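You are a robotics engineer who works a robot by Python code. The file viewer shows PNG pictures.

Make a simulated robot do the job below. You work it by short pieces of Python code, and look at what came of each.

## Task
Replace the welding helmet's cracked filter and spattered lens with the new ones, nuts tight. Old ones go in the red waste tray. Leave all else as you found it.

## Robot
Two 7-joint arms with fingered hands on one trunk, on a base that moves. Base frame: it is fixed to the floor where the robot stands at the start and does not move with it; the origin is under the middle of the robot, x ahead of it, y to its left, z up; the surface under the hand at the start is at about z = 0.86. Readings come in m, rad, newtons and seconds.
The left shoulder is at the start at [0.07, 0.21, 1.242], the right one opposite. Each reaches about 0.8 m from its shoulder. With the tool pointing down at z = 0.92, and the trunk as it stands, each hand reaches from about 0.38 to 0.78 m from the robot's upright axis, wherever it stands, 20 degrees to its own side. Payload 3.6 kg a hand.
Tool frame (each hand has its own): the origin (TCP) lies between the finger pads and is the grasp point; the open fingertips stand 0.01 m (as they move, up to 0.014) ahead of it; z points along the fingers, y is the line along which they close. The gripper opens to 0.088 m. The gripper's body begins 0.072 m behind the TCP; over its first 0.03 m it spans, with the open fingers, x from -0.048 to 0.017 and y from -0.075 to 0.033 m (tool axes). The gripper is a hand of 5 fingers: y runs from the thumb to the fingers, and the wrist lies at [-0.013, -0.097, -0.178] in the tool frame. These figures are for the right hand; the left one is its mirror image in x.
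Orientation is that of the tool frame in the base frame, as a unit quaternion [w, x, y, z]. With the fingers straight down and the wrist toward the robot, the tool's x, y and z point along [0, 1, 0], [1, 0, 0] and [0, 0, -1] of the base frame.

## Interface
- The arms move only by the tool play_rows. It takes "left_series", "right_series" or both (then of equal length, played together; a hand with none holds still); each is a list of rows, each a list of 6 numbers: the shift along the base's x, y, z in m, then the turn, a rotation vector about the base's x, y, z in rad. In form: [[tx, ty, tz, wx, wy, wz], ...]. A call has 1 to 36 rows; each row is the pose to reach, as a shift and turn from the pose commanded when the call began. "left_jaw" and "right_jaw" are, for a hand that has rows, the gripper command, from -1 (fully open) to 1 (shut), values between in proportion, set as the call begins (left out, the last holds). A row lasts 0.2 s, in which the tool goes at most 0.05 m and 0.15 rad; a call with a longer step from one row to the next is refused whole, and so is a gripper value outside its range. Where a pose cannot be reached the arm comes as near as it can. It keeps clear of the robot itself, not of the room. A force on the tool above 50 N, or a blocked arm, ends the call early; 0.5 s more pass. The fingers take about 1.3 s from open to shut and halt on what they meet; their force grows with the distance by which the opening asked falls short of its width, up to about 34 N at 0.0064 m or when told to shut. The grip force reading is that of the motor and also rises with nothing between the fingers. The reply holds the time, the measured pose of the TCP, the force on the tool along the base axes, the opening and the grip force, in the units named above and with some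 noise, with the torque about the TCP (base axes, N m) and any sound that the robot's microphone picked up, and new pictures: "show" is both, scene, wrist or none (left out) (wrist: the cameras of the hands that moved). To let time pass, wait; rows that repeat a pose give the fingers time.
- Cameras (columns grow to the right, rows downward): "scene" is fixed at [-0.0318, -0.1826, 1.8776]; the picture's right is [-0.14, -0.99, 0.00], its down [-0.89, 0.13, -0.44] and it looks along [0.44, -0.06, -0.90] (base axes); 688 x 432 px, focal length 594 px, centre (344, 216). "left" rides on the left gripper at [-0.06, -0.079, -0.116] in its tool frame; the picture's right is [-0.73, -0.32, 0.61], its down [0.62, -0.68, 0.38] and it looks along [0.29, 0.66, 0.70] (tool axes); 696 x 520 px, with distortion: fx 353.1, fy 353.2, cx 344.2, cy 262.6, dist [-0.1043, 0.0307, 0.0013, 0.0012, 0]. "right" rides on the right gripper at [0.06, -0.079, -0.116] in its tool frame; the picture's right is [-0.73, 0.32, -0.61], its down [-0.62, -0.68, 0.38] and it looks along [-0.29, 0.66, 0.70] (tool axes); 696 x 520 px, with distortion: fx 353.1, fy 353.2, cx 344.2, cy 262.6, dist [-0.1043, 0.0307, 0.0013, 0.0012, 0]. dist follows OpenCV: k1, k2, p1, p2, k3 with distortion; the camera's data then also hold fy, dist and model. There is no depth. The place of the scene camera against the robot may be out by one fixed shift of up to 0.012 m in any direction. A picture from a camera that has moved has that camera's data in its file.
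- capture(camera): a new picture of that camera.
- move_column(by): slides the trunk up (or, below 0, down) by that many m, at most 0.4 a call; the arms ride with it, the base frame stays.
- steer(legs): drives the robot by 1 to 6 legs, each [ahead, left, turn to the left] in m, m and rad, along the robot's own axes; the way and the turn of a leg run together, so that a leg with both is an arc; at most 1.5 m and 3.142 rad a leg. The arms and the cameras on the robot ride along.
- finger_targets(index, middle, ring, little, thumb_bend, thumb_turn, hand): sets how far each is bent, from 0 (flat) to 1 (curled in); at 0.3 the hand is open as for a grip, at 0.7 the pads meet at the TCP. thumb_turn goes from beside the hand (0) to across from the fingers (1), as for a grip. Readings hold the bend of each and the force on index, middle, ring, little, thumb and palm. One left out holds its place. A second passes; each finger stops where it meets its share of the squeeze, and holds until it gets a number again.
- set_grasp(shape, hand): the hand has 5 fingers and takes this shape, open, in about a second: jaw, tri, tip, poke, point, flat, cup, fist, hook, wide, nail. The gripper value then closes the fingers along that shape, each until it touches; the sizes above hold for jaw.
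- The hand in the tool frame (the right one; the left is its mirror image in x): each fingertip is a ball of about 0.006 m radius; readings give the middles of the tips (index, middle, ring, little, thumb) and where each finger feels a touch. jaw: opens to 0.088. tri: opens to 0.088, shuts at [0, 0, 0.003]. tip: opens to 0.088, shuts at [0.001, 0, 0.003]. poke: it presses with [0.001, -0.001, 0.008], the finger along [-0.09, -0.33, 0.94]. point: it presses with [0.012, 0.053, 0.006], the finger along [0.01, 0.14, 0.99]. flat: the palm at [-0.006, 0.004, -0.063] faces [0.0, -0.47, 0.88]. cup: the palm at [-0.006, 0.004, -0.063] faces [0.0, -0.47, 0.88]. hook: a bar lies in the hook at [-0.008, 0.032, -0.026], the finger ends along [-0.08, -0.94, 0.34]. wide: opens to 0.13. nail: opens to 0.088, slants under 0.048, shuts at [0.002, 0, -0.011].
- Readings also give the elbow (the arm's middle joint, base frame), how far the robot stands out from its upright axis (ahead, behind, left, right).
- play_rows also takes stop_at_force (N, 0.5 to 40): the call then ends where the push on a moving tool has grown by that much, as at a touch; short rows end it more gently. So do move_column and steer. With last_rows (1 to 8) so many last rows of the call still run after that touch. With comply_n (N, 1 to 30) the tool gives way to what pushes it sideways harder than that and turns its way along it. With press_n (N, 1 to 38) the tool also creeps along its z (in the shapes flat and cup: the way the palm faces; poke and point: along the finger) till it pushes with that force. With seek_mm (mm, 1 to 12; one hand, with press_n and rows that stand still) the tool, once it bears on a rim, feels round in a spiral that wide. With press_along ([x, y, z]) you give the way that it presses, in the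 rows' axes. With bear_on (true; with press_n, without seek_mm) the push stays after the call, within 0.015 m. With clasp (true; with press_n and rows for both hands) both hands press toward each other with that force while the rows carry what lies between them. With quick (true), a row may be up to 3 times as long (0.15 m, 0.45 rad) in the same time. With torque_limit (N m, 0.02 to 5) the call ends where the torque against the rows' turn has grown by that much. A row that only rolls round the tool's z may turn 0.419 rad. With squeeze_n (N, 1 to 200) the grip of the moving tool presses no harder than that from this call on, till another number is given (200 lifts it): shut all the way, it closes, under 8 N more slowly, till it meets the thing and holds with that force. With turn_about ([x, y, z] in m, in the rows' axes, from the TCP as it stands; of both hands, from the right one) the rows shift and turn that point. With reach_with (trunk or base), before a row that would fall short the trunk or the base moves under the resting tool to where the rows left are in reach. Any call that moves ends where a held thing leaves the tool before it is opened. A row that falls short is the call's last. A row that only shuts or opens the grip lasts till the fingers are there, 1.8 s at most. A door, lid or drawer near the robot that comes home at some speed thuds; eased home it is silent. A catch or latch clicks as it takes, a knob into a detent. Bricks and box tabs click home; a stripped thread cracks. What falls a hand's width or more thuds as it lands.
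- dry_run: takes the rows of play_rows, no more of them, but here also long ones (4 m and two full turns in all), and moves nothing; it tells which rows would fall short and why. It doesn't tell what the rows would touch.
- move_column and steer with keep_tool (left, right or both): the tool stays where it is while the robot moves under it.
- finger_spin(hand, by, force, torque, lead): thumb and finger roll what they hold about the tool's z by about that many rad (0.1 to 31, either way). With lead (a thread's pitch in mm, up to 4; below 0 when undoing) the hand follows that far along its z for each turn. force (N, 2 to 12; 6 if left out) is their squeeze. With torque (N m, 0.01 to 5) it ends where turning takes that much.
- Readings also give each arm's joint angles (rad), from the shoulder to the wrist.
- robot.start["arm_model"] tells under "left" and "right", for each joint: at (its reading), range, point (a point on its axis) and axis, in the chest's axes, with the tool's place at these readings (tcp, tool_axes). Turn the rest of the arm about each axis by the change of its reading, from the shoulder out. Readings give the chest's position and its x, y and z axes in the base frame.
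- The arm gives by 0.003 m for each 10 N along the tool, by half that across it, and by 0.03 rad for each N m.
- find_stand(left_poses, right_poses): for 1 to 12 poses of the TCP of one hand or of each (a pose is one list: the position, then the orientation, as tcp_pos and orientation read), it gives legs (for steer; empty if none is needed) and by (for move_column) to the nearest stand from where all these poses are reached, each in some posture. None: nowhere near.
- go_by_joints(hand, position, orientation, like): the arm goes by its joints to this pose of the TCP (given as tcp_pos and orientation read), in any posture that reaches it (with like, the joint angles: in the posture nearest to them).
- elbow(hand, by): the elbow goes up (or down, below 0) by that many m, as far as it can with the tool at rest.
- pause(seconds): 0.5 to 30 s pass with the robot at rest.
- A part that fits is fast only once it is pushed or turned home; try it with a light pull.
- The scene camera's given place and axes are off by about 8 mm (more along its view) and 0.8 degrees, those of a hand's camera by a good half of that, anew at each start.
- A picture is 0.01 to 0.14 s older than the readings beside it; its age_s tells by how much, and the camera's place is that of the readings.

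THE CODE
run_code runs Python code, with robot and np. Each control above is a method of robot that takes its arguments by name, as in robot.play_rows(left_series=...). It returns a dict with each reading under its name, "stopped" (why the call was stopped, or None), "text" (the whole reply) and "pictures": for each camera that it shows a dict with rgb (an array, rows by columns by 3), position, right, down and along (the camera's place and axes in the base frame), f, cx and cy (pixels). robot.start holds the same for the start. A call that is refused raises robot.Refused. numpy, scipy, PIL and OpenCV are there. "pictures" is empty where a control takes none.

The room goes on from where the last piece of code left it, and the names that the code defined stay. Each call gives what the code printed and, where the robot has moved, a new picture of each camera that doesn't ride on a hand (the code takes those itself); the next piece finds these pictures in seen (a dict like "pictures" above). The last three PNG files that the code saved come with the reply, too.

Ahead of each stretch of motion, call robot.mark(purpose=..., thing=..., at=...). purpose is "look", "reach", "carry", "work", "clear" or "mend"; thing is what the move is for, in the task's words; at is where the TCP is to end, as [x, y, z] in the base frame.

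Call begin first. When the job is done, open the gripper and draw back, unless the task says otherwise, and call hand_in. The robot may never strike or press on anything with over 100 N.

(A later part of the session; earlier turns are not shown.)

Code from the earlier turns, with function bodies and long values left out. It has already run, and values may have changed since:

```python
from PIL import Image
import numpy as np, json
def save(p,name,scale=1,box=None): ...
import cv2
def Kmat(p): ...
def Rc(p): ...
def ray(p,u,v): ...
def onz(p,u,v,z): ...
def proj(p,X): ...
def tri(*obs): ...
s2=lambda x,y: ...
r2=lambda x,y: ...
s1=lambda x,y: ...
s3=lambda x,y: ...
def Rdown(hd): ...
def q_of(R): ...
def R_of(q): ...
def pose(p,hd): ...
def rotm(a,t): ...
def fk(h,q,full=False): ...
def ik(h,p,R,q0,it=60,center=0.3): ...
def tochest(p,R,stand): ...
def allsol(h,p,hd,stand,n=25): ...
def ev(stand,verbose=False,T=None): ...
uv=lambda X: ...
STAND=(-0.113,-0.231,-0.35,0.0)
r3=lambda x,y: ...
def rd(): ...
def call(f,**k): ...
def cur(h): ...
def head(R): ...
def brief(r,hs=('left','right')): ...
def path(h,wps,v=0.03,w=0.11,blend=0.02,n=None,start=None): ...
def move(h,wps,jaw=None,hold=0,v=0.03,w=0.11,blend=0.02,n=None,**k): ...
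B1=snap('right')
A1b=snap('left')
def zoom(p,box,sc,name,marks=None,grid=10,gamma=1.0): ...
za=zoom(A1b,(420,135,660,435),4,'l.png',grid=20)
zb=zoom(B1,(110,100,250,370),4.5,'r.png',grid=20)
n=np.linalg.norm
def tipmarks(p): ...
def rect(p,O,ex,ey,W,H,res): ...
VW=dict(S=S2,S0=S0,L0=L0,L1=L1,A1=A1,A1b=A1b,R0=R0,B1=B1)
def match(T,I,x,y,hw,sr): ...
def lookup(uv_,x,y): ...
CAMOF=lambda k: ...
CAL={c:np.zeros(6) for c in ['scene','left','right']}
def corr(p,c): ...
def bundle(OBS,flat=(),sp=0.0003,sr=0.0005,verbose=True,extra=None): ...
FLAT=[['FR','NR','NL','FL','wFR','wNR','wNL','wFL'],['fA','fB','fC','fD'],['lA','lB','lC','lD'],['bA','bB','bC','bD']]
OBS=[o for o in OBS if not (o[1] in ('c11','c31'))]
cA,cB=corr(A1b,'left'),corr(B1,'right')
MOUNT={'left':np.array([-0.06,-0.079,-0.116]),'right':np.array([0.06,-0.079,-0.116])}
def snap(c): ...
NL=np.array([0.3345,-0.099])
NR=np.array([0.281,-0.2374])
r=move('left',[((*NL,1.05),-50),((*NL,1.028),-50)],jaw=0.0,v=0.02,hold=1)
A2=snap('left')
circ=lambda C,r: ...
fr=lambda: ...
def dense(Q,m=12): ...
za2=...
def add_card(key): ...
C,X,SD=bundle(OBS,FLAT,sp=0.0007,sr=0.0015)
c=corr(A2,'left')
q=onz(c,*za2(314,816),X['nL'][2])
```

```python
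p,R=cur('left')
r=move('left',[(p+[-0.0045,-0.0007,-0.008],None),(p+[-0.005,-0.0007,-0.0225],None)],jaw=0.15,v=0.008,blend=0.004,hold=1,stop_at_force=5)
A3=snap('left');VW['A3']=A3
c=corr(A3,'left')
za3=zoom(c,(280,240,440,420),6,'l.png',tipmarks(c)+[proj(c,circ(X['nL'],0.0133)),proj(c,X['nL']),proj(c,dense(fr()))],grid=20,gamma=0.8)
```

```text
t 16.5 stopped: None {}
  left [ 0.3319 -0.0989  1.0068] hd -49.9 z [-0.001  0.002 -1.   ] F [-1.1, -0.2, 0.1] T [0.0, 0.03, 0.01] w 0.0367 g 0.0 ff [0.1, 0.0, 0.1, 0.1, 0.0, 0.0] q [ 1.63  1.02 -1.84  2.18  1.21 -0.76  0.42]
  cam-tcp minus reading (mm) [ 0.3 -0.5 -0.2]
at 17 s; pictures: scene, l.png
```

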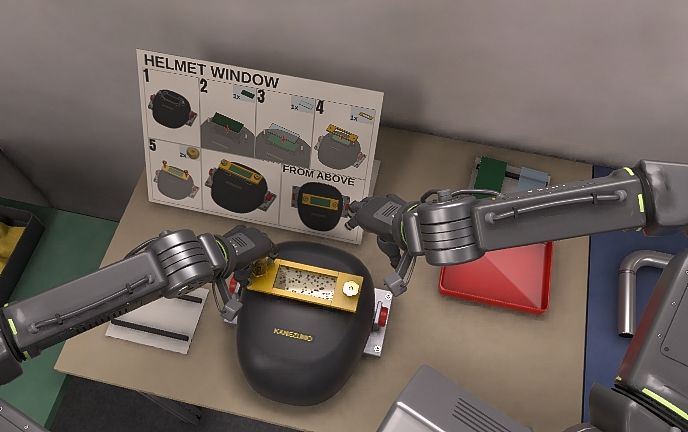

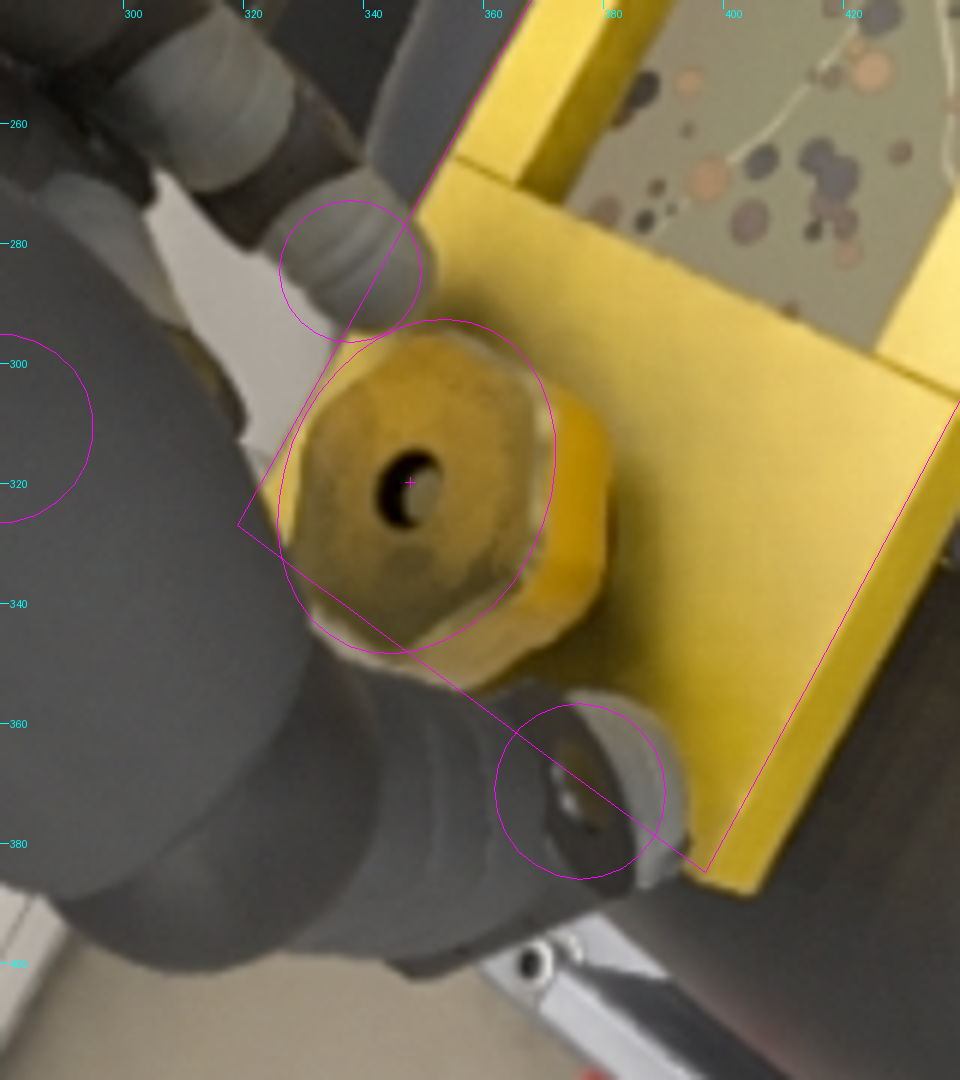

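```python
p,R=cur('left')
r=move('left',[(p+[0.002,-0.0003,-0.002],None)],n=2,hold=1)
A4=snap('left');VW['A4']=A4
robot.mark(purpose='work',thing='left nut',at=[0.334,-0.0995,1.006])
r=call(robot.finger_spin,hand='left',by=-6.3,lead=-1.0,force=8)
print(r['text'])
A5=snap('left');VW['A5']=A5
def pair(ps,box,sc,name,mk=None,gamma=0.8):
    ims=[];fs=[]
    for p in ps:
        fs.append(zoom(p,box,sc,'_t.png',mk(p) if mk else None,grid=20,gamma=gamma));ims.append(np.array(Image.open('_t.png')))
    import os;os.remove('_t.png')
    Image.fromarray(np.hstack(ims)).save(name);return fs[0]
mkL=lambda c:[proj(c,circ(X['nL'],0.0133)),proj(c,X['nL']),proj(c,dense(fr()))]
zz=pair([corr(A4,'left'),corr(A5,'left')],(300,260,410,390),6,'l.png',mkL)
```

```text
t 17.4 stopped: None {}
  left [ 0.3342 -0.1     1.0028] hd -49.9 z [-0.001  0.004 -1.   ] F [0.0, 0.4, 0.5] T [0.02, 0.0, -0.02] w 0.0367 g 0.1 ff [0.1, 0.1, 0.1, 0.0, 0.0, 0.0] q [ 1.62  1.02 -1.84  2.17  1.21 -0.76  0.41]
  cam-tcp minus reading (mm) [0.7 0.2 0.6]
time: 90.8
left_tcp_pos: [0.3215, -0.082, 1.0081]
left_orientation: [-0.001, 0.999, -0.026, -0.019]
left_force: [-11.2, -1.8, 2.2]
left_mean force: [-4.57, -0.05, 1.52]
left_wrist_torque: [-0.01, 0.03, -0.14]
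left_gripper_width: 0.0025
left_gripper_force: 0.0
left_shape: tip
left_bend: [0.67, 0.93, 0.95, 0.96, 0.69, 1.0]
left_finger forces: [11.7, 0.1, 0.1, 0.0, 0.0, 0.0]
left_fingertips: [[-0.0017, 0.0078, 0.0041], [0.007, -0.0029, -0.0395], [0.0211, -0.0056, -0.0462], [0.0306, -0.0062, -0.0517], [-0.0002, -0.007, 0.0019]]
left_touch: [[0.0014, 0.0128, 0.0048], -, -, -, -]
left_joint angles: [1.803, 0.929, -2.056, 1.892, 2.199, -0.838, -1.005]
left_elbow: [0.1547, 0.2135, 1.2783]
right_tcp_pos: [0.304, -0.2764, 1.0994]
right_orientation: [-0.001, 0.462, 0.887, 0.0]
right_force: [1.0, -0.1, 0.0]
right_mean force: [0.07, -0.05, -0.04]
right_wrist_torque: [0.01, -0.02, 0.02]
right_gripper_width: 0.0878
right_gripper_force: 0.1
right_shape: jaw
right_bend: [0.3, 0.3, 0.3, 0.3, 0.3, 0.97]
right_finger forces: [0.1, 0.1, 0.1, 0.0, 0.0, 0.0]
right_fingertips: [[0.0045, 0.0495, 0.0021], [-0.0083, 0.0508, 0.0032], [-0.0233, 0.0496, -0.0004], [-0.0354, 0.0483, -0.0164], [-0.0006, -0.0497, 0.0008]]
right_joint angles: [2.004, 0.742, -1.902, 2.314, 1.19, -0.984, 1.138]
right_elbow: [0.1809, -0.6227, 1.3416]
trunk travel left (down, up): [-0.78, 0.16]
robot x, y, heading: [-0.1145, -0.225, 0.005]
stands out: [0.517, 0.267, 0.516, 0.467]
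chest position: [-0.1155, -0.2278, 1.2449]
chest axes: [[1.0, 0.006, -0.0004], [-0.006, 1.0, 0.0], [0.0004, 0.0, 1.0]]
fingers rolled: -4.067
strokes: 5
stopped: the grip shut on nothing
  cam-tcp minus reading (mm) [-0.  -1.4  1.2]
at 91 s; pictures: scene, l.png
```

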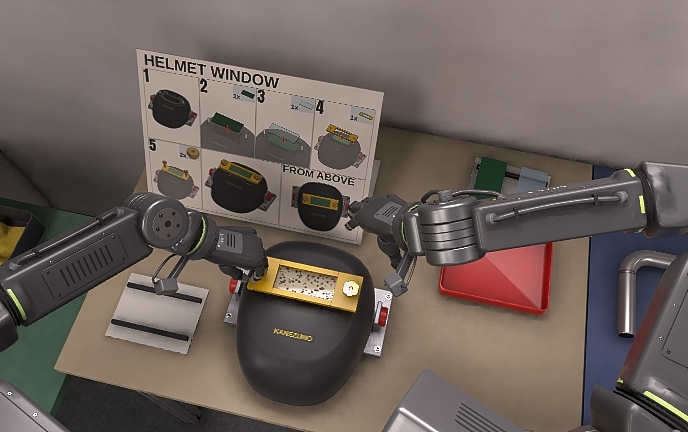

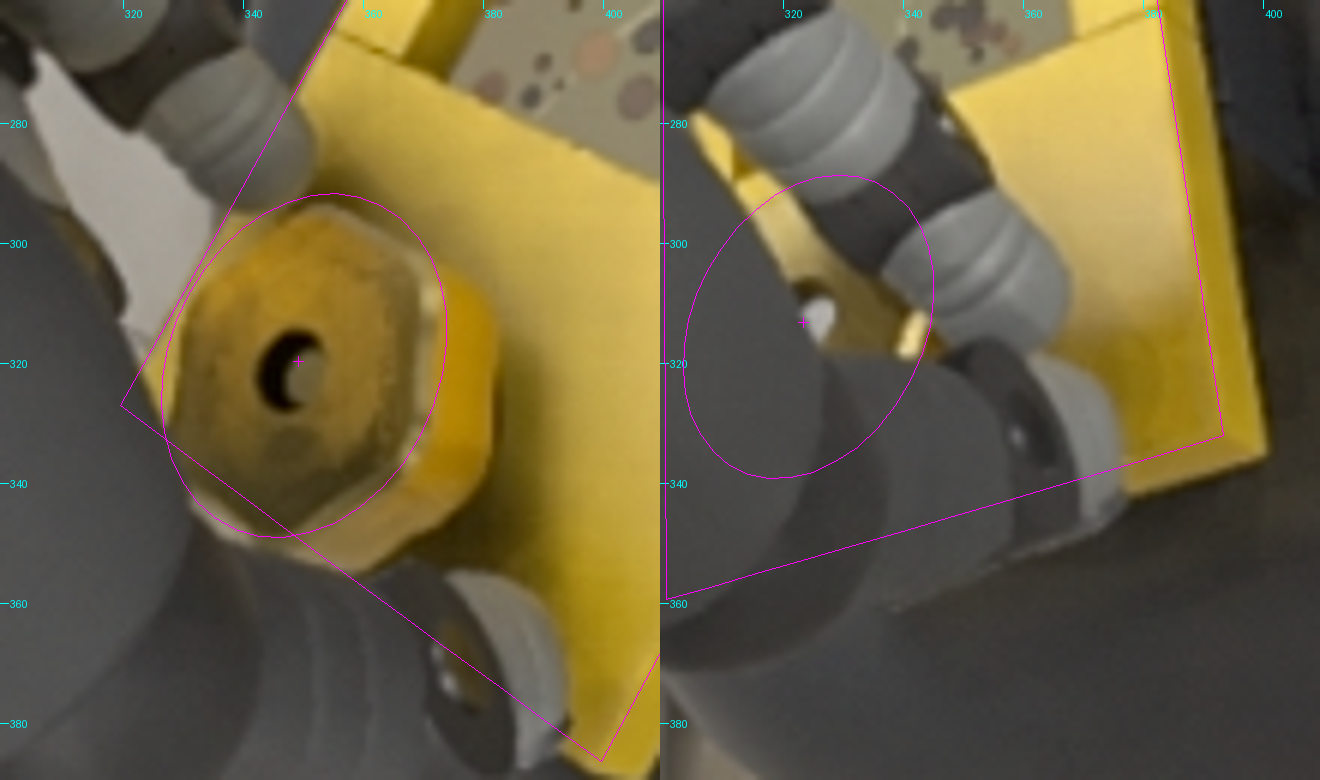

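```python
for h,N_,hds in [('left',NL,range(-190,50,20)),('right',NR,range(-50,190,20))]:
    print(h,[(hd,ev(STAND,T={h:[((*N_,1.005),hd)]})[0].round(2)) for hd in hds])
robot.mark(purpose='mend',thing='left nut',at=[0.334,-0.0997,1.03])
p,R=cur('left')
r=move('left',[(p+[-0.005,0.003,0.001],None),(p+[-0.004,0.003,0.02],None),((0.334,-0.0997,1.032),None)],v=0.012,blend=0.004,hold=1)
A6=snap('left');VW['A6']=A6
za6=zoom(corr(A6,'left'),(300,240,460,420),6,'l.png',mkL(corr(A6,'left')),grid=20,gamma=0.8)
```

```text
left [(-190, np.float64(-0.03)), (-170, np.float64(-0.01)), (-150, np.float64(0.06)), (-130, np.float64(0.19)), (-110, np.float64(0.35)), (-90, np.float64(0.54)), (-70, np.float64(0.47)), (-50, np.float64(0.34)), (-30, np.float64(0.25)), (-10, np.float64(0.21)), (10, np.float64(0.2)), (30, np.float64(0.17))]
right [(-50, np.float64(0.19)), (-30, np.float64(0.24)), (-10, np.float64(0.26)), (10, np.float64(0.21)), (30, np.float64(0.2)), (50, np.float64(0.24)), (70, np.float64(0.34)), (90, np.float64(0.47)), (110, np.float64(0.55)), (130, np.float64(0.36)), (150, np.float64(0.21)), (170, np.float64(0.08))]
t 92.9 stopped: None {}
  left [ 0.3364 -0.0968  1.0315] hd -92.5 z [-0.032  0.007 -0.999] F [-0.2, -1.1, -0.5] T [0.02, 0.01, 0.0] w 0.0001 g 34.3 ff [0.0, 0.1, 0.0, 0.1, 0.0, 0.1] q [ 1.83  0.88 -2.01  1.86  2.22 -0.87 -0.95]
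  cam-tcp minus reading (mm) [ 1.8 -1.5  0.9]
at 93 s; pictures: scene, l.png
```

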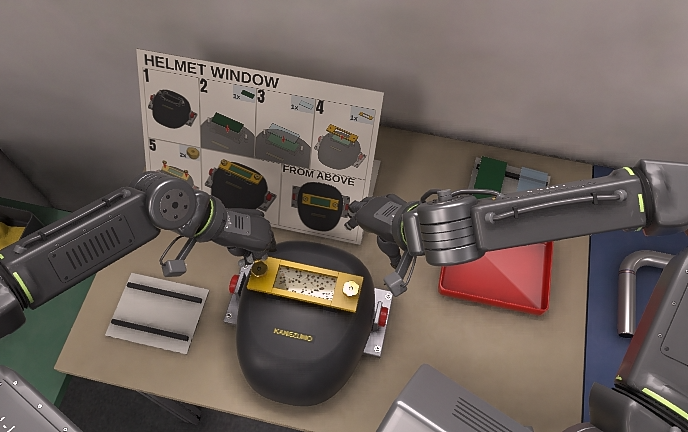

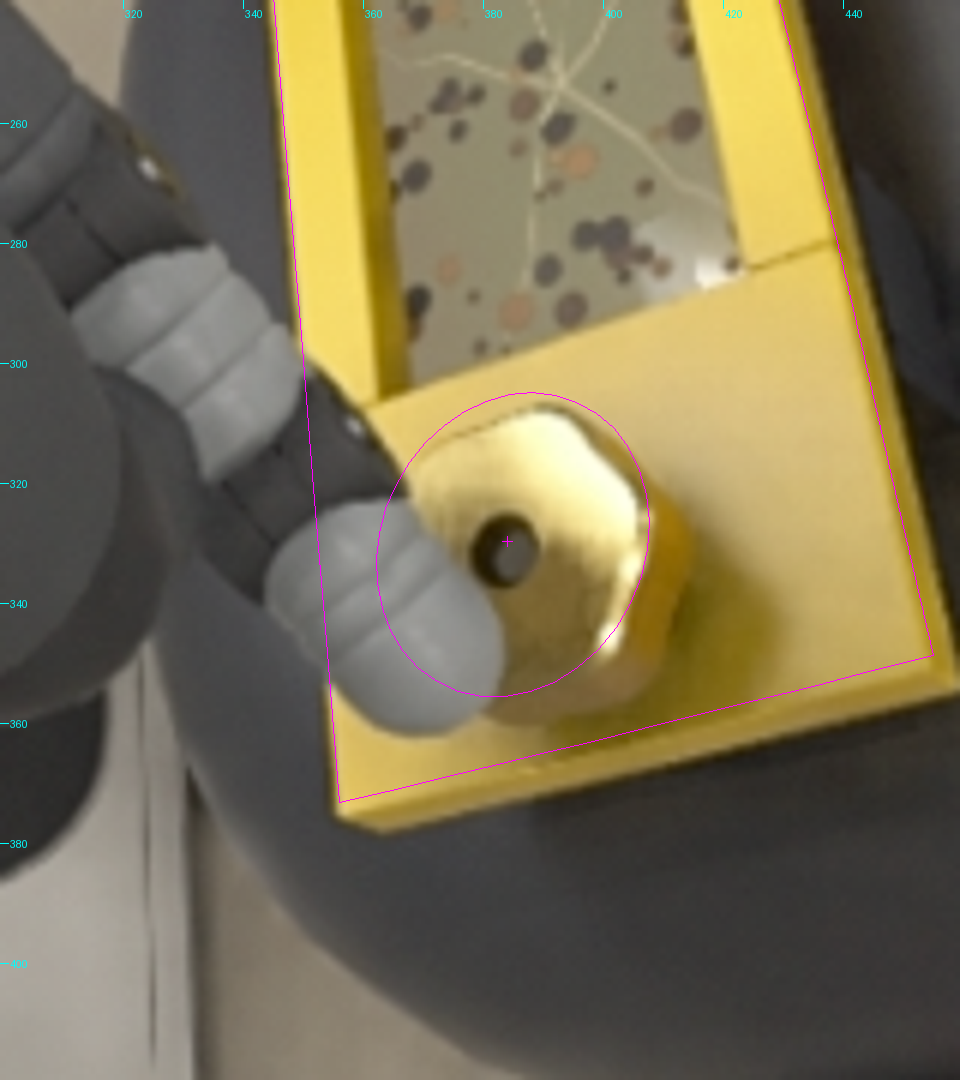

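```python
c=corr(A6,'left')
ctr=onz(c,*za6(505,550),1.0062);print(ctr,[onz(c,*za6(*q),0.9902)-X[k] for k,q in [('FL',(336,812)),('NL',(937,664))]])
for q in [(545,408),(648,505),(615,660),(415,465)]:
    d=onz(c,*za6(*q),1.0058)-ctr;print(n(d),np.degrees(np.arctan2(d[1],d[0])))
print(rd()['left_fingertips'],rd()['left_bend'])
def top(p,C,z,half,res,name=None,gamma=0.8):
    im,_=rect(p,np.array([C[0]+half,C[1]+half,z]),np.array([0,-1.,0]),np.array([-1.,0,0]),2*half,2*half,res)
    im=(255*(im/255.)**gamma).astype(np.uint8)
    if name:Image.fromarray(im).save(name)
    return im
Image.fromarray(np.hstack([top(corr(p,'left'),X['nL'],1.0062,0.025,0.000125) for p in (A2,A4,A6)])).save('a.png')
```

```text
[ 0.3349 -0.0992  1.0062] [array([ 0.0008,  0.0005, -0.0001]), array([0.0001, 0.0008, 0.0001])]
0.012933683019835215 -136.09380351167113
0.013475465688110264 159.95650891330726
0.014456175169454584 104.42732327443005
0.013226512283538105 -73.60424479247064
[[-0.006, -0.0209, -0.0096], [0.0076, 0.001, -0.0432], [0.021, -0.0063, -0.0499], [0.0302, -0.0067, -0.054], [0.0026, 0.0129, -0.0072]] [0.81, 0.95, 0.98, 0.98, 0.82, 1.0]
at 93 s; pictures: a.png
```

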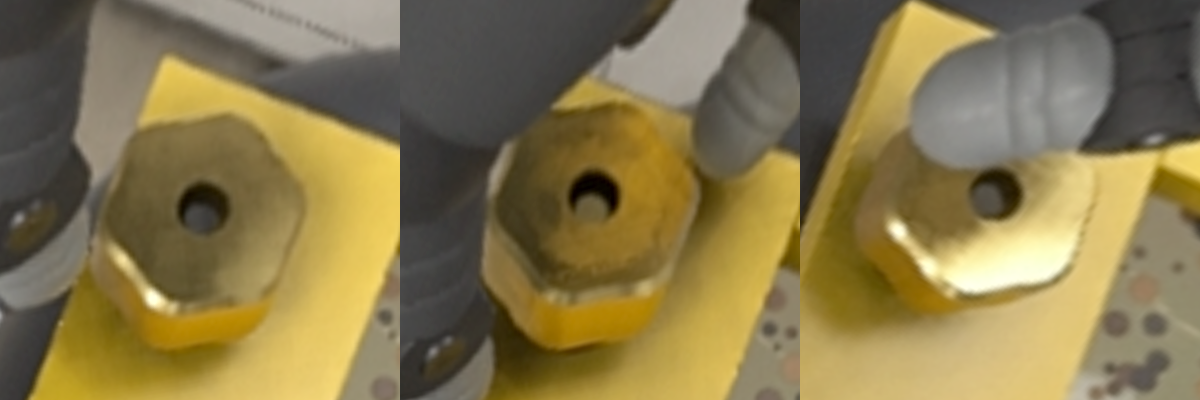

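```python
NL=np.array([0.3343,-0.0997]);NR=np.array([0.2804,-0.238])
robot.mark(purpose='reach',thing='left nut',at=[0.334,-0.0997,1.004])
r=call(robot.set_grasp,shape='tri',hand='left');print(r['left_fingertips'])
def tcp_for(N_,z,hd,off):
    return np.array([N_[0],N_[1],z])-Rdown(hd)@np.array([off,0,0])
OFFL=0.001
r=move('left',[(tcp_for(NL,1.02,-108,OFFL),-108)],jaw=0.1,v=0.01,w=0.08,hold=2)
print(r['left_fingertips'])
A7=snap('left');VW['A7']=A7
c=corr(A7,'left')
za7=zoom(c,(290,240,450,420),6,'l.png',mkL(c)+tipmarks(c),grid=20,gamma=0.8)
```

```text
[[-0.0063, 0.0447, 0.0044], [0.008, 0.0439, 0.0027], [0.0205, -0.0057, -0.0465], [0.0293, -0.007, -0.0526], [0.0018, -0.0424, 0.0025]]
t 95.6 stopped: None {}
  left [ 0.3341 -0.102   1.0209] hd -108.1 z [-0.004 -0.001 -1.   ] F [-0.2, 0.5, -0.4] T [0.01, -0.04, -0.01] w 0.0379 g 0.1 ff [0.0, 0.0, 0.1, 0.1, 0.0, 0.1] q [ 1.75  0.83 -1.95  1.78  2.27 -1.   -1.24]
[[-0.0073, 0.0256, 0.0033], [0.0076, 0.0263, 0.0043], [0.022, -0.0062, -0.0464], [0.0308, -0.0063, -0.052], [-0.0004, -0.0251, 0.0025]]
  cam-tcp minus reading (mm) [-0.2 -0.9 -1.1]
at 96 s; pictures: scene, l.png
```

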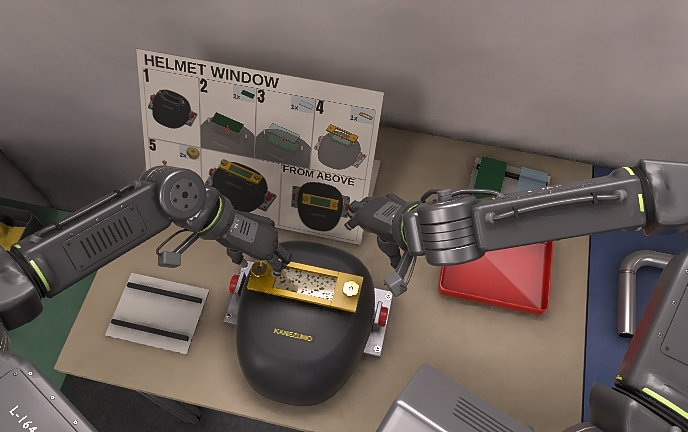

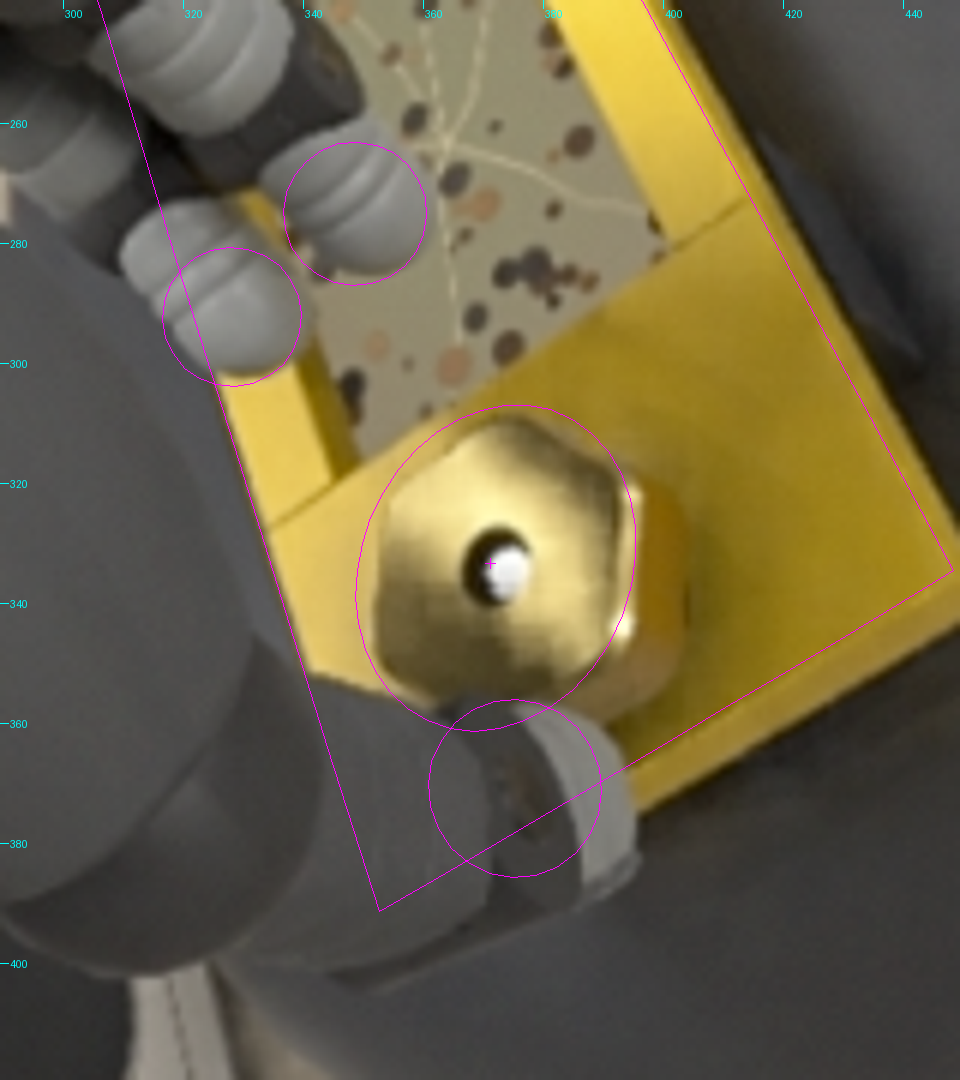

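```python
r=move('left',[((*NL,1.014),-108),((*NL,1.0045),-108)],v=0.007,blend=0.003,hold=1)
Z6=[0.]*6
r=call(robot.play_rows,left_series=[Z6]*3,left_jaw=1,squeeze_n=22);brief(r,('left',))
print(r['left_fingertips'],r.get('left_touch'),r.get('left_mean force'))
A8=snap('left');VW['A8']=A8
c=corr(A8,'left')
za8=zoom(c,(290,240,450,420),6,'l.png',mkL(c)+tipmarks(c),grid=20,gamma=0.8)
```

```text
t 96.9 stopped: None {}
  left [ 0.3322 -0.1003  1.0026] hd -107.9 z [ 0.002 -0.002 -1.   ] F [0.2, 0.2, 0.3] T [0.0, 0.02, -0.02] w 0.0379 g 0.1 ff [0.0, 0.0, 0.1, 0.0, 0.0, 0.1] q [ 1.71  0.83 -1.96  1.77  2.25 -0.97 -1.26]
t 98.7 stopped: None {}
  left [ 0.3318 -0.1     1.0023] hd -107.9 z [ 0.002 -0.002 -1.   ] F [-0.8, 0.5, 0.3] T [-0.02, -0.02, 0.0] w 0.0162 g 15.6 ff [6.5, 8.4, 0.1, 0.0, 14.3, 0.0] q [ 1.71  0.83 -1.96  1.77  2.25 -0.97 -1.26]
[[-0.0084, 0.0133, 0.0028], [0.0076, 0.0143, 0.0037], [0.021, -0.0058, -0.0516], [0.0302, -0.0075, -0.0567], [-0.0006, -0.0167, 0.0014]] [[-0.0057, 0.0113, 0.003], [0.007, 0.0121, 0.0031], None, None, [-0.0002, -0.0134, 0.0018]] [-0.81, -0.11, 0.01]
  cam-tcp minus reading (mm) [1.3 0.5 0.4]
at 99 s; pictures: scene, l.png
```

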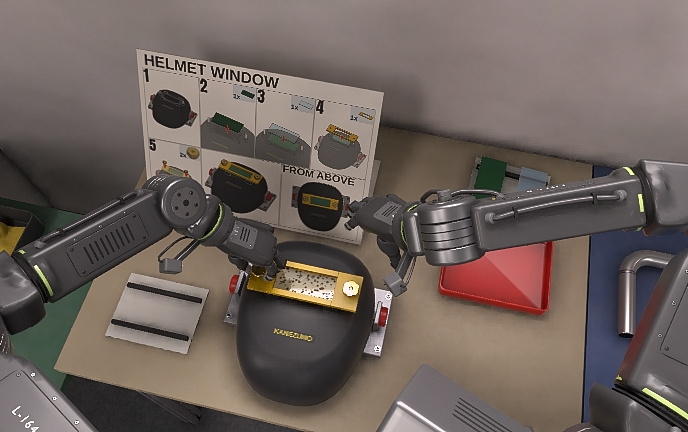

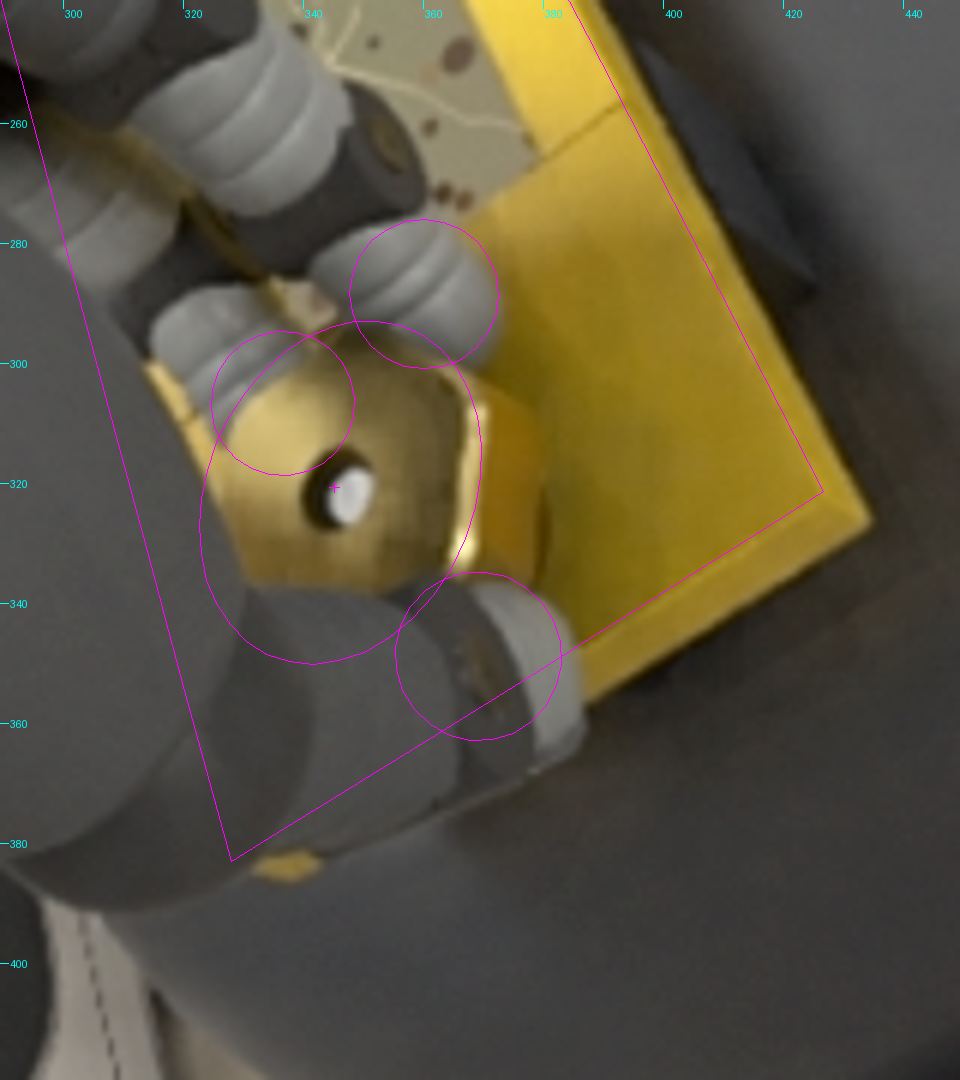

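```python
robot.mark(purpose='work',thing='left nut',at=[0.334,-0.0997,1.004])
def turn(h,deg,step=0.12,dz=0.0,dxy=(0,0),jaw=None,hold=0,quiet=False,**k):
    a=np.radians(deg);m=max(2,int(np.ceil(abs(a)/step*1.2)));rows=[]
    for i in range(1,m+1):
        s=i/m;b=0.17
        s=(s*s/(2*b) if s<b else (1-b-(1-s)**2/(2*b) if s>1-b else s-b/2))/(1-b)
        rows.append([float(dxy[0]*s),float(dxy[1]*s),float(dz*s),0.,0.,float(a*s)])
    rows+=[rows[-1]]*hold
    k[h+'_series']=rows
    if jaw is not None:k[h+'_jaw']=float(jaw)
    r=call(robot.play_rows,**k)
    if not quiet:brief(r,(h,))
    return r
r=turn('left',20,step=0.07,torque_limit=0.9,hold=1)
print(r['left_fingertips'],r.get('left_touch'),r.get('left_mean force'))
A9=snap('left')
Image.fromarray(np.hstack([top(corr(p,'left'),X['nL'],1.0062,0.025,0.0001) for p in (A8,A9)])).save('a.png')
```

```text
t 100.6 stopped: None {}
  left [ 0.3315 -0.0991  1.0023] hd -88.4 z [-0.004 -0.002 -1.   ] F [-1.9, -2.1, -1.1] T [-0.04, 0.03, -0.18] w 0.0152 g 22.2 ff [13.2, 11.6, 0.0, 0.0, 19.9, 0.0] q [ 1.81  0.9  -2.07  1.92  2.12 -0.73 -0.88]
[[-0.0084, 0.0133, 0.0028], [0.0098, 0.0155, 0.0024], [0.0215, -0.0035, -0.055], [0.0305, -0.0042, -0.0591], [0.0046, -0.0158, 0.0016]] [[-0.0061, 0.0104, 0.0035], [0.0079, 0.0116, 0.0031], None, None, [0.0037, -0.0116, 0.0018]] None
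  cam-tcp minus reading (mm) [ 1.4 -1.   0. ]
at 101 s; pictures: scene, a.png
```

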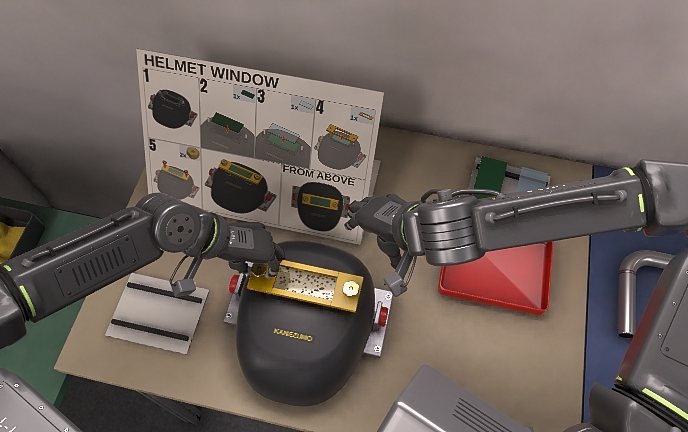

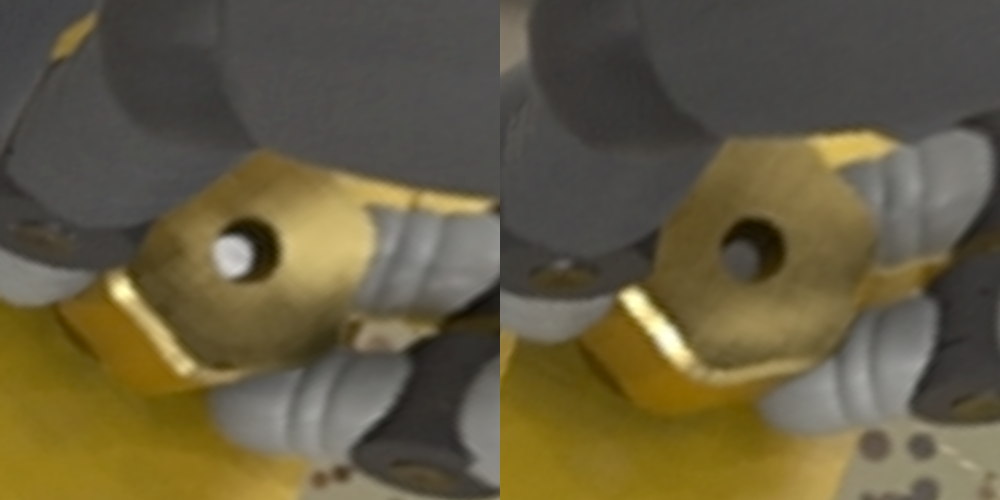

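```python
r=turn('left',20,step=0.07,torque_limit=0.7,hold=1,jaw=1,squeeze_n=34)
print(r['left_fingertips'],r.get('left_touch'),r.get('left_mean force'))
A10=snap('left')
Image.fromarray(np.hstack([top(corr(p,'left'),X['nL'],1.0062,0.025,0.0001) for p in (A9,A10)])).save('a.png')
```

```text
t 102.4 stopped: None {}
  left [ 0.3341 -0.0997  1.0015] hd -68.3 z [-0.002 -0.    -1.   ] F [0.5, 0.6, -4.1] T [-0.01, 0.01, -0.12] w 0.0131 g 34.4 ff [21.5, 16.6, 0.0, 0.2, 31.5, 0.0] q [ 1.89  0.93 -2.18  2.05  1.74 -0.54 -0.25]
[[-0.0084, 0.0133, 0.0028], [0.0083, 0.0135, 0.0025], [0.0215, -0.0035, -0.055], [0.0305, -0.0042, -0.0591], [-0.003, -0.0162, 0.002]] [[-0.0072, 0.0116, 0.0025], [0.0058, 0.0113, 0.003], None, None, [-0.0031, -0.0132, 0.0025]] None
  cam-tcp minus reading (mm) [ 2.7 -0.9  1.6]
at 102 s; pictures: scene, a.png
```

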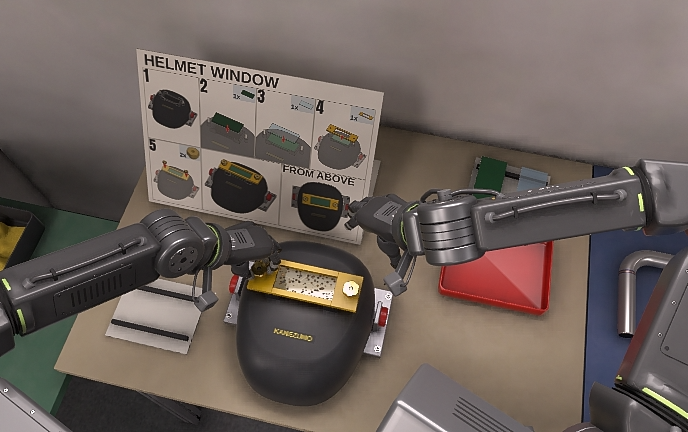

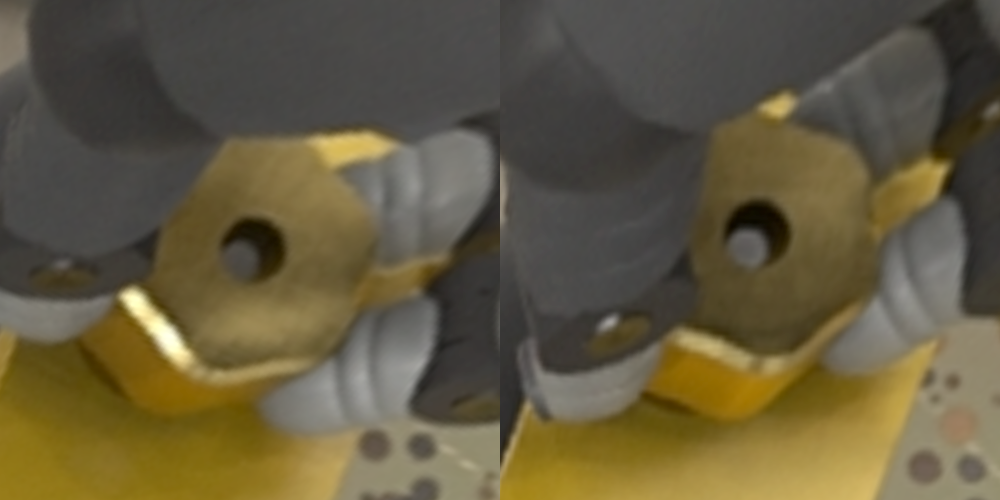

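```python
r=turn('left',80,step=0.15,dz=0.0007,torque_limit=0.6,hold=1)
print(r['left_fingertips'],r.get('left_touch'),r.get('left_mean force'))
A11=snap('left');VW['A11']=A11
Image.fromarray(np.hstack([top(corr(p,'left'),X['nL'],1.0062,0.025,0.0001) for p in (A10,A11)])).save('a.png')
c=corr(A11,'left')
zoom(c,(290,240,450,420),6,'l.png',mkL(c)+tipmarks(c),grid=20,gamma=0.8)
```

```text
t 105.5 stopped: None {}
  left [ 0.3346 -0.1015  1.0019] hd 12.2 z [ 0.002 -0.001 -1.   ] F [0.1, -3.7, -3.0] T [0.0, -0.06, -0.05] w 0.0123 g 33.8 ff [20.7, 18.1, 0.1, 0.0, 33.4, 0.0] q [ 1.87  0.67 -2.12  2.29  0.85 -1.35  1.98]
[[-0.0079, 0.012, 0.0029], [0.0073, 0.0148, 0.004], [0.0215, -0.0035, -0.055], [0.0305, -0.0042, -0.0591], [0.0035, -0.015, 0.0022]] [[-0.0062, 0.0097, 0.0028], [0.0056, 0.0123, 0.004], None, None, [0.0027, -0.0121, 0.0026]] None
  cam-tcp minus reading (mm) [1.4 1.2 1.4]
at 106 s; pictures: scene, a.png, l.png
```

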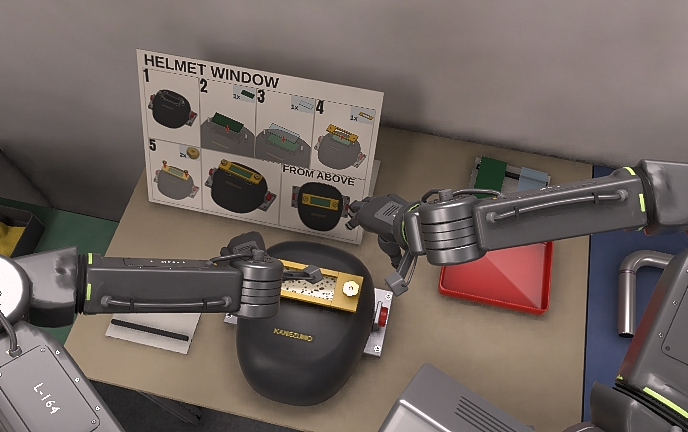

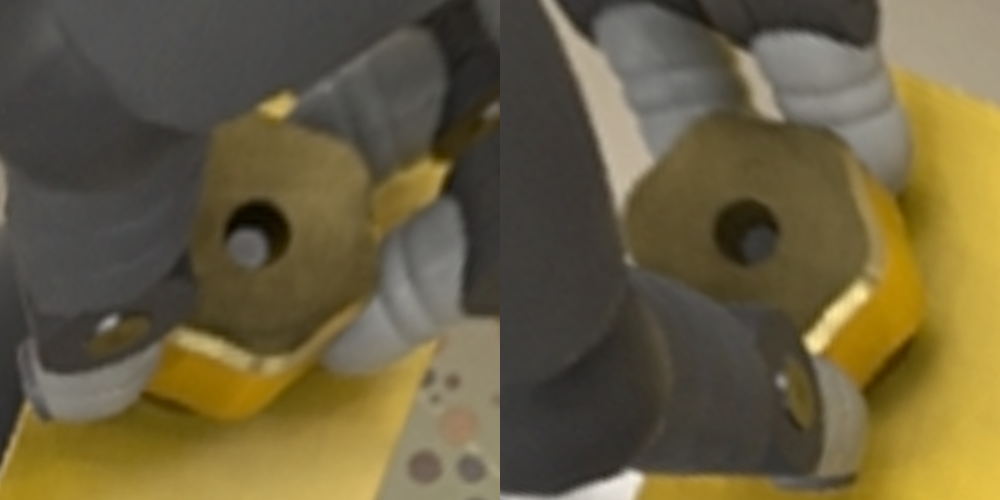

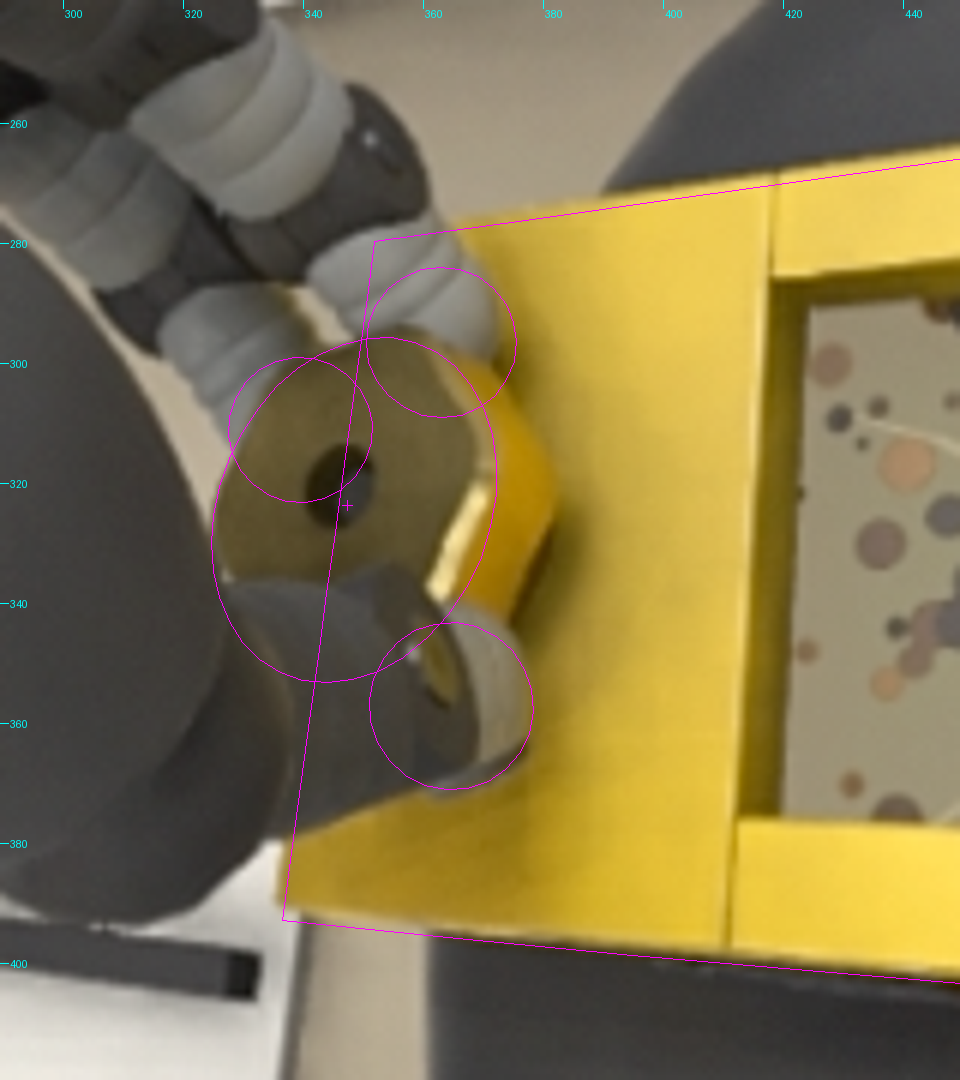

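```python
def rollrows(deg,step,dz=0.0,dxy=(0,0),pre=0,hold=0,b=0.17):
    a=np.radians(deg);m=max(2,int(np.ceil(abs(a)/step/(1-b))));rows=[[0.]*6]*pre
    for i in range(1,m+1):
        s=i/m
        s=(s*s/(2*b) if s<b else (1-b-(1-s)**2/(2*b) if s>1-b else s-b/2))/(1-b)
        rows.append([float(dxy[0]*s),float(dxy[1]*s),float(dz*s),0.,0.,float(a*s)])
    return rows+[rows[-1]]*hold
def pr(h,rows,jaw=None,**k):
    k[h+'_series']=rows
    if jaw is not None:k[h+'_jaw']=float(jaw)
    return call(robot.play_rows,**k)
def line(r,h,tag=''):
    R=R_of(r[h+'_orientation']);t=np.array(r[h+'_fingertips'])
    print(tag,'t',r['time'],r['stopped'] or '',np.array(r[h+'_tcp_pos']),'hd %.1f'%head(R),'F',r.get(h+'_mean force') or r[h+'_force'],'Tz',r[h+'_wrist_torque'][2],'w',r[h+'_gripper_width'],'ff',[r[h+'_finger forces'][i] for i in (0,1,4)],'tips',(t[[0,1,4]]*1000).round(1).tolist(),{k:r[k] for k in r if 'sound' in k or 'hear' in k} or '')
PL=[]
def undo(h,back=-120,fwd=120,dzb=-0.001,dzf=0.002,sq=16,dxy=(0,0)):
    r=pr(h,rollrows(back,0.3,dz=dzb,dxy=dxy,pre=2),jaw=0.08);line(r,h,'back')
    if r['stopped']:return r
    r=pr(h,[Z6],jaw=1,squeeze_n=sq);line(r,h,'grip')
    r=pr(h,rollrows(fwd,0.22,dz=dzf,hold=2),torque_limit=0.5);line(r,h,'turn')
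    PL.append(snap(h));return r
try:
    r=undo('left',back=-126,dzb=0.001,dzf=0.0015)
except robot.Refused as e: print('refused',e)
```

```text
back t 110.2  [ 0.3346 -0.1001  1.0063] hd -114.2 F [-0.7, -0.7, 0.7] Tz 0.0 w 0.0404 ff [0.1, 0.0, 0.0] tips [[-7.4, 25.5, 4.5], [7.0, 25.9, 3.9], [-0.2, -27.4, 3.4]] 
grip t 111.8  [ 0.3341 -0.1     1.0046] hd -114.2 F [-0.45, -0.17, 0.03] Tz 0.02 w 0.0186 ff [7.6, 8.8, 15.8] tips [[-6.1, 14.4, 3.2], [7.3, 14.1, 3.2], [-0.7, -16.8, 1.4]] 
turn t 114.8  [ 0.3345 -0.0993  1.0058] hd 5.9 F [2.08, 2.12, -3.76] Tz -0.04 w 0.0163 ff [8.5, 8.7, 14.0] tips [[-8.9, 14.1, 3.0], [6.1, 14.4, 3.3], [0.0, -16.1, 1.5]] 
  cam-tcp minus reading (mm) [ 2.4 -0.6 -0.9]
at 115 s; pictures: scene
```

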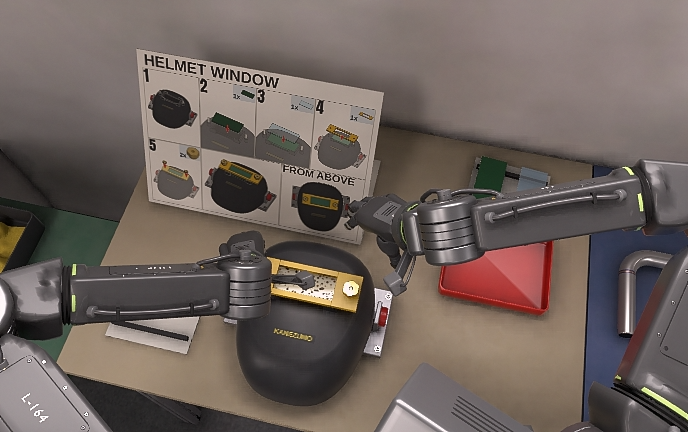

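```python
r=undo('left',back=-120,dzb=-0.001,dzf=0.0015)
def fit_frame(p,pts=None,it=3,rot=True,z=None):
    """refine the camera pose on the yellow frame's top edges"""
    return p
ims=[top(corr(p,'left'),X['nL']+[-0.005,-0.012,0],0.9902,0.04,0.00016) for p in (A11,PL[0],PL[1])]
Image.fromarray(np.hstack(ims)).save('a.png')
zz=pair([corr(p,'left') for p in (PL[0],PL[1])],(310,260,440,410),5,'l.png',mkL)
```

```text
back t 119.4  [ 0.3346 -0.0994  1.0057] hd -114.0 F [0.4, -0.3, 0.3] Tz 0.02 w 0.04 ff [0.0, 0.0, 0.1] tips [[-6.8, 26.1, 4.4], [8.5, 25.0, 2.9], [-0.2, -27.6, 2.8]] 
grip t 120.9  [ 0.3344 -0.0995  1.0064] hd -113.9 F [-0.36, -0.48, 0.06] Tz 0.01 w 0.0187 ff [7.4, 5.2, 10.6] tips [[-8.2, 14.5, 4.1], [8.8, 15.3, 3.6], [-0.3, -16.7, 2.3]] 
turn t 124.0  [ 0.335  -0.0985  1.007 ] hd 6.2 F [2.23, 1.05, -0.03] Tz -0.01 w 0.016 ff [10.7, 8.0, 13.9] tips [[-9.4, 13.7, 4.3], [6.9, 14.9, 2.0], [-1.7, -15.6, 1.4]] 
  cam-tcp minus reading (mm) [ 1.2 -1.2  0.1]
at 124 s; pictures: scene, a.png, l.png
```

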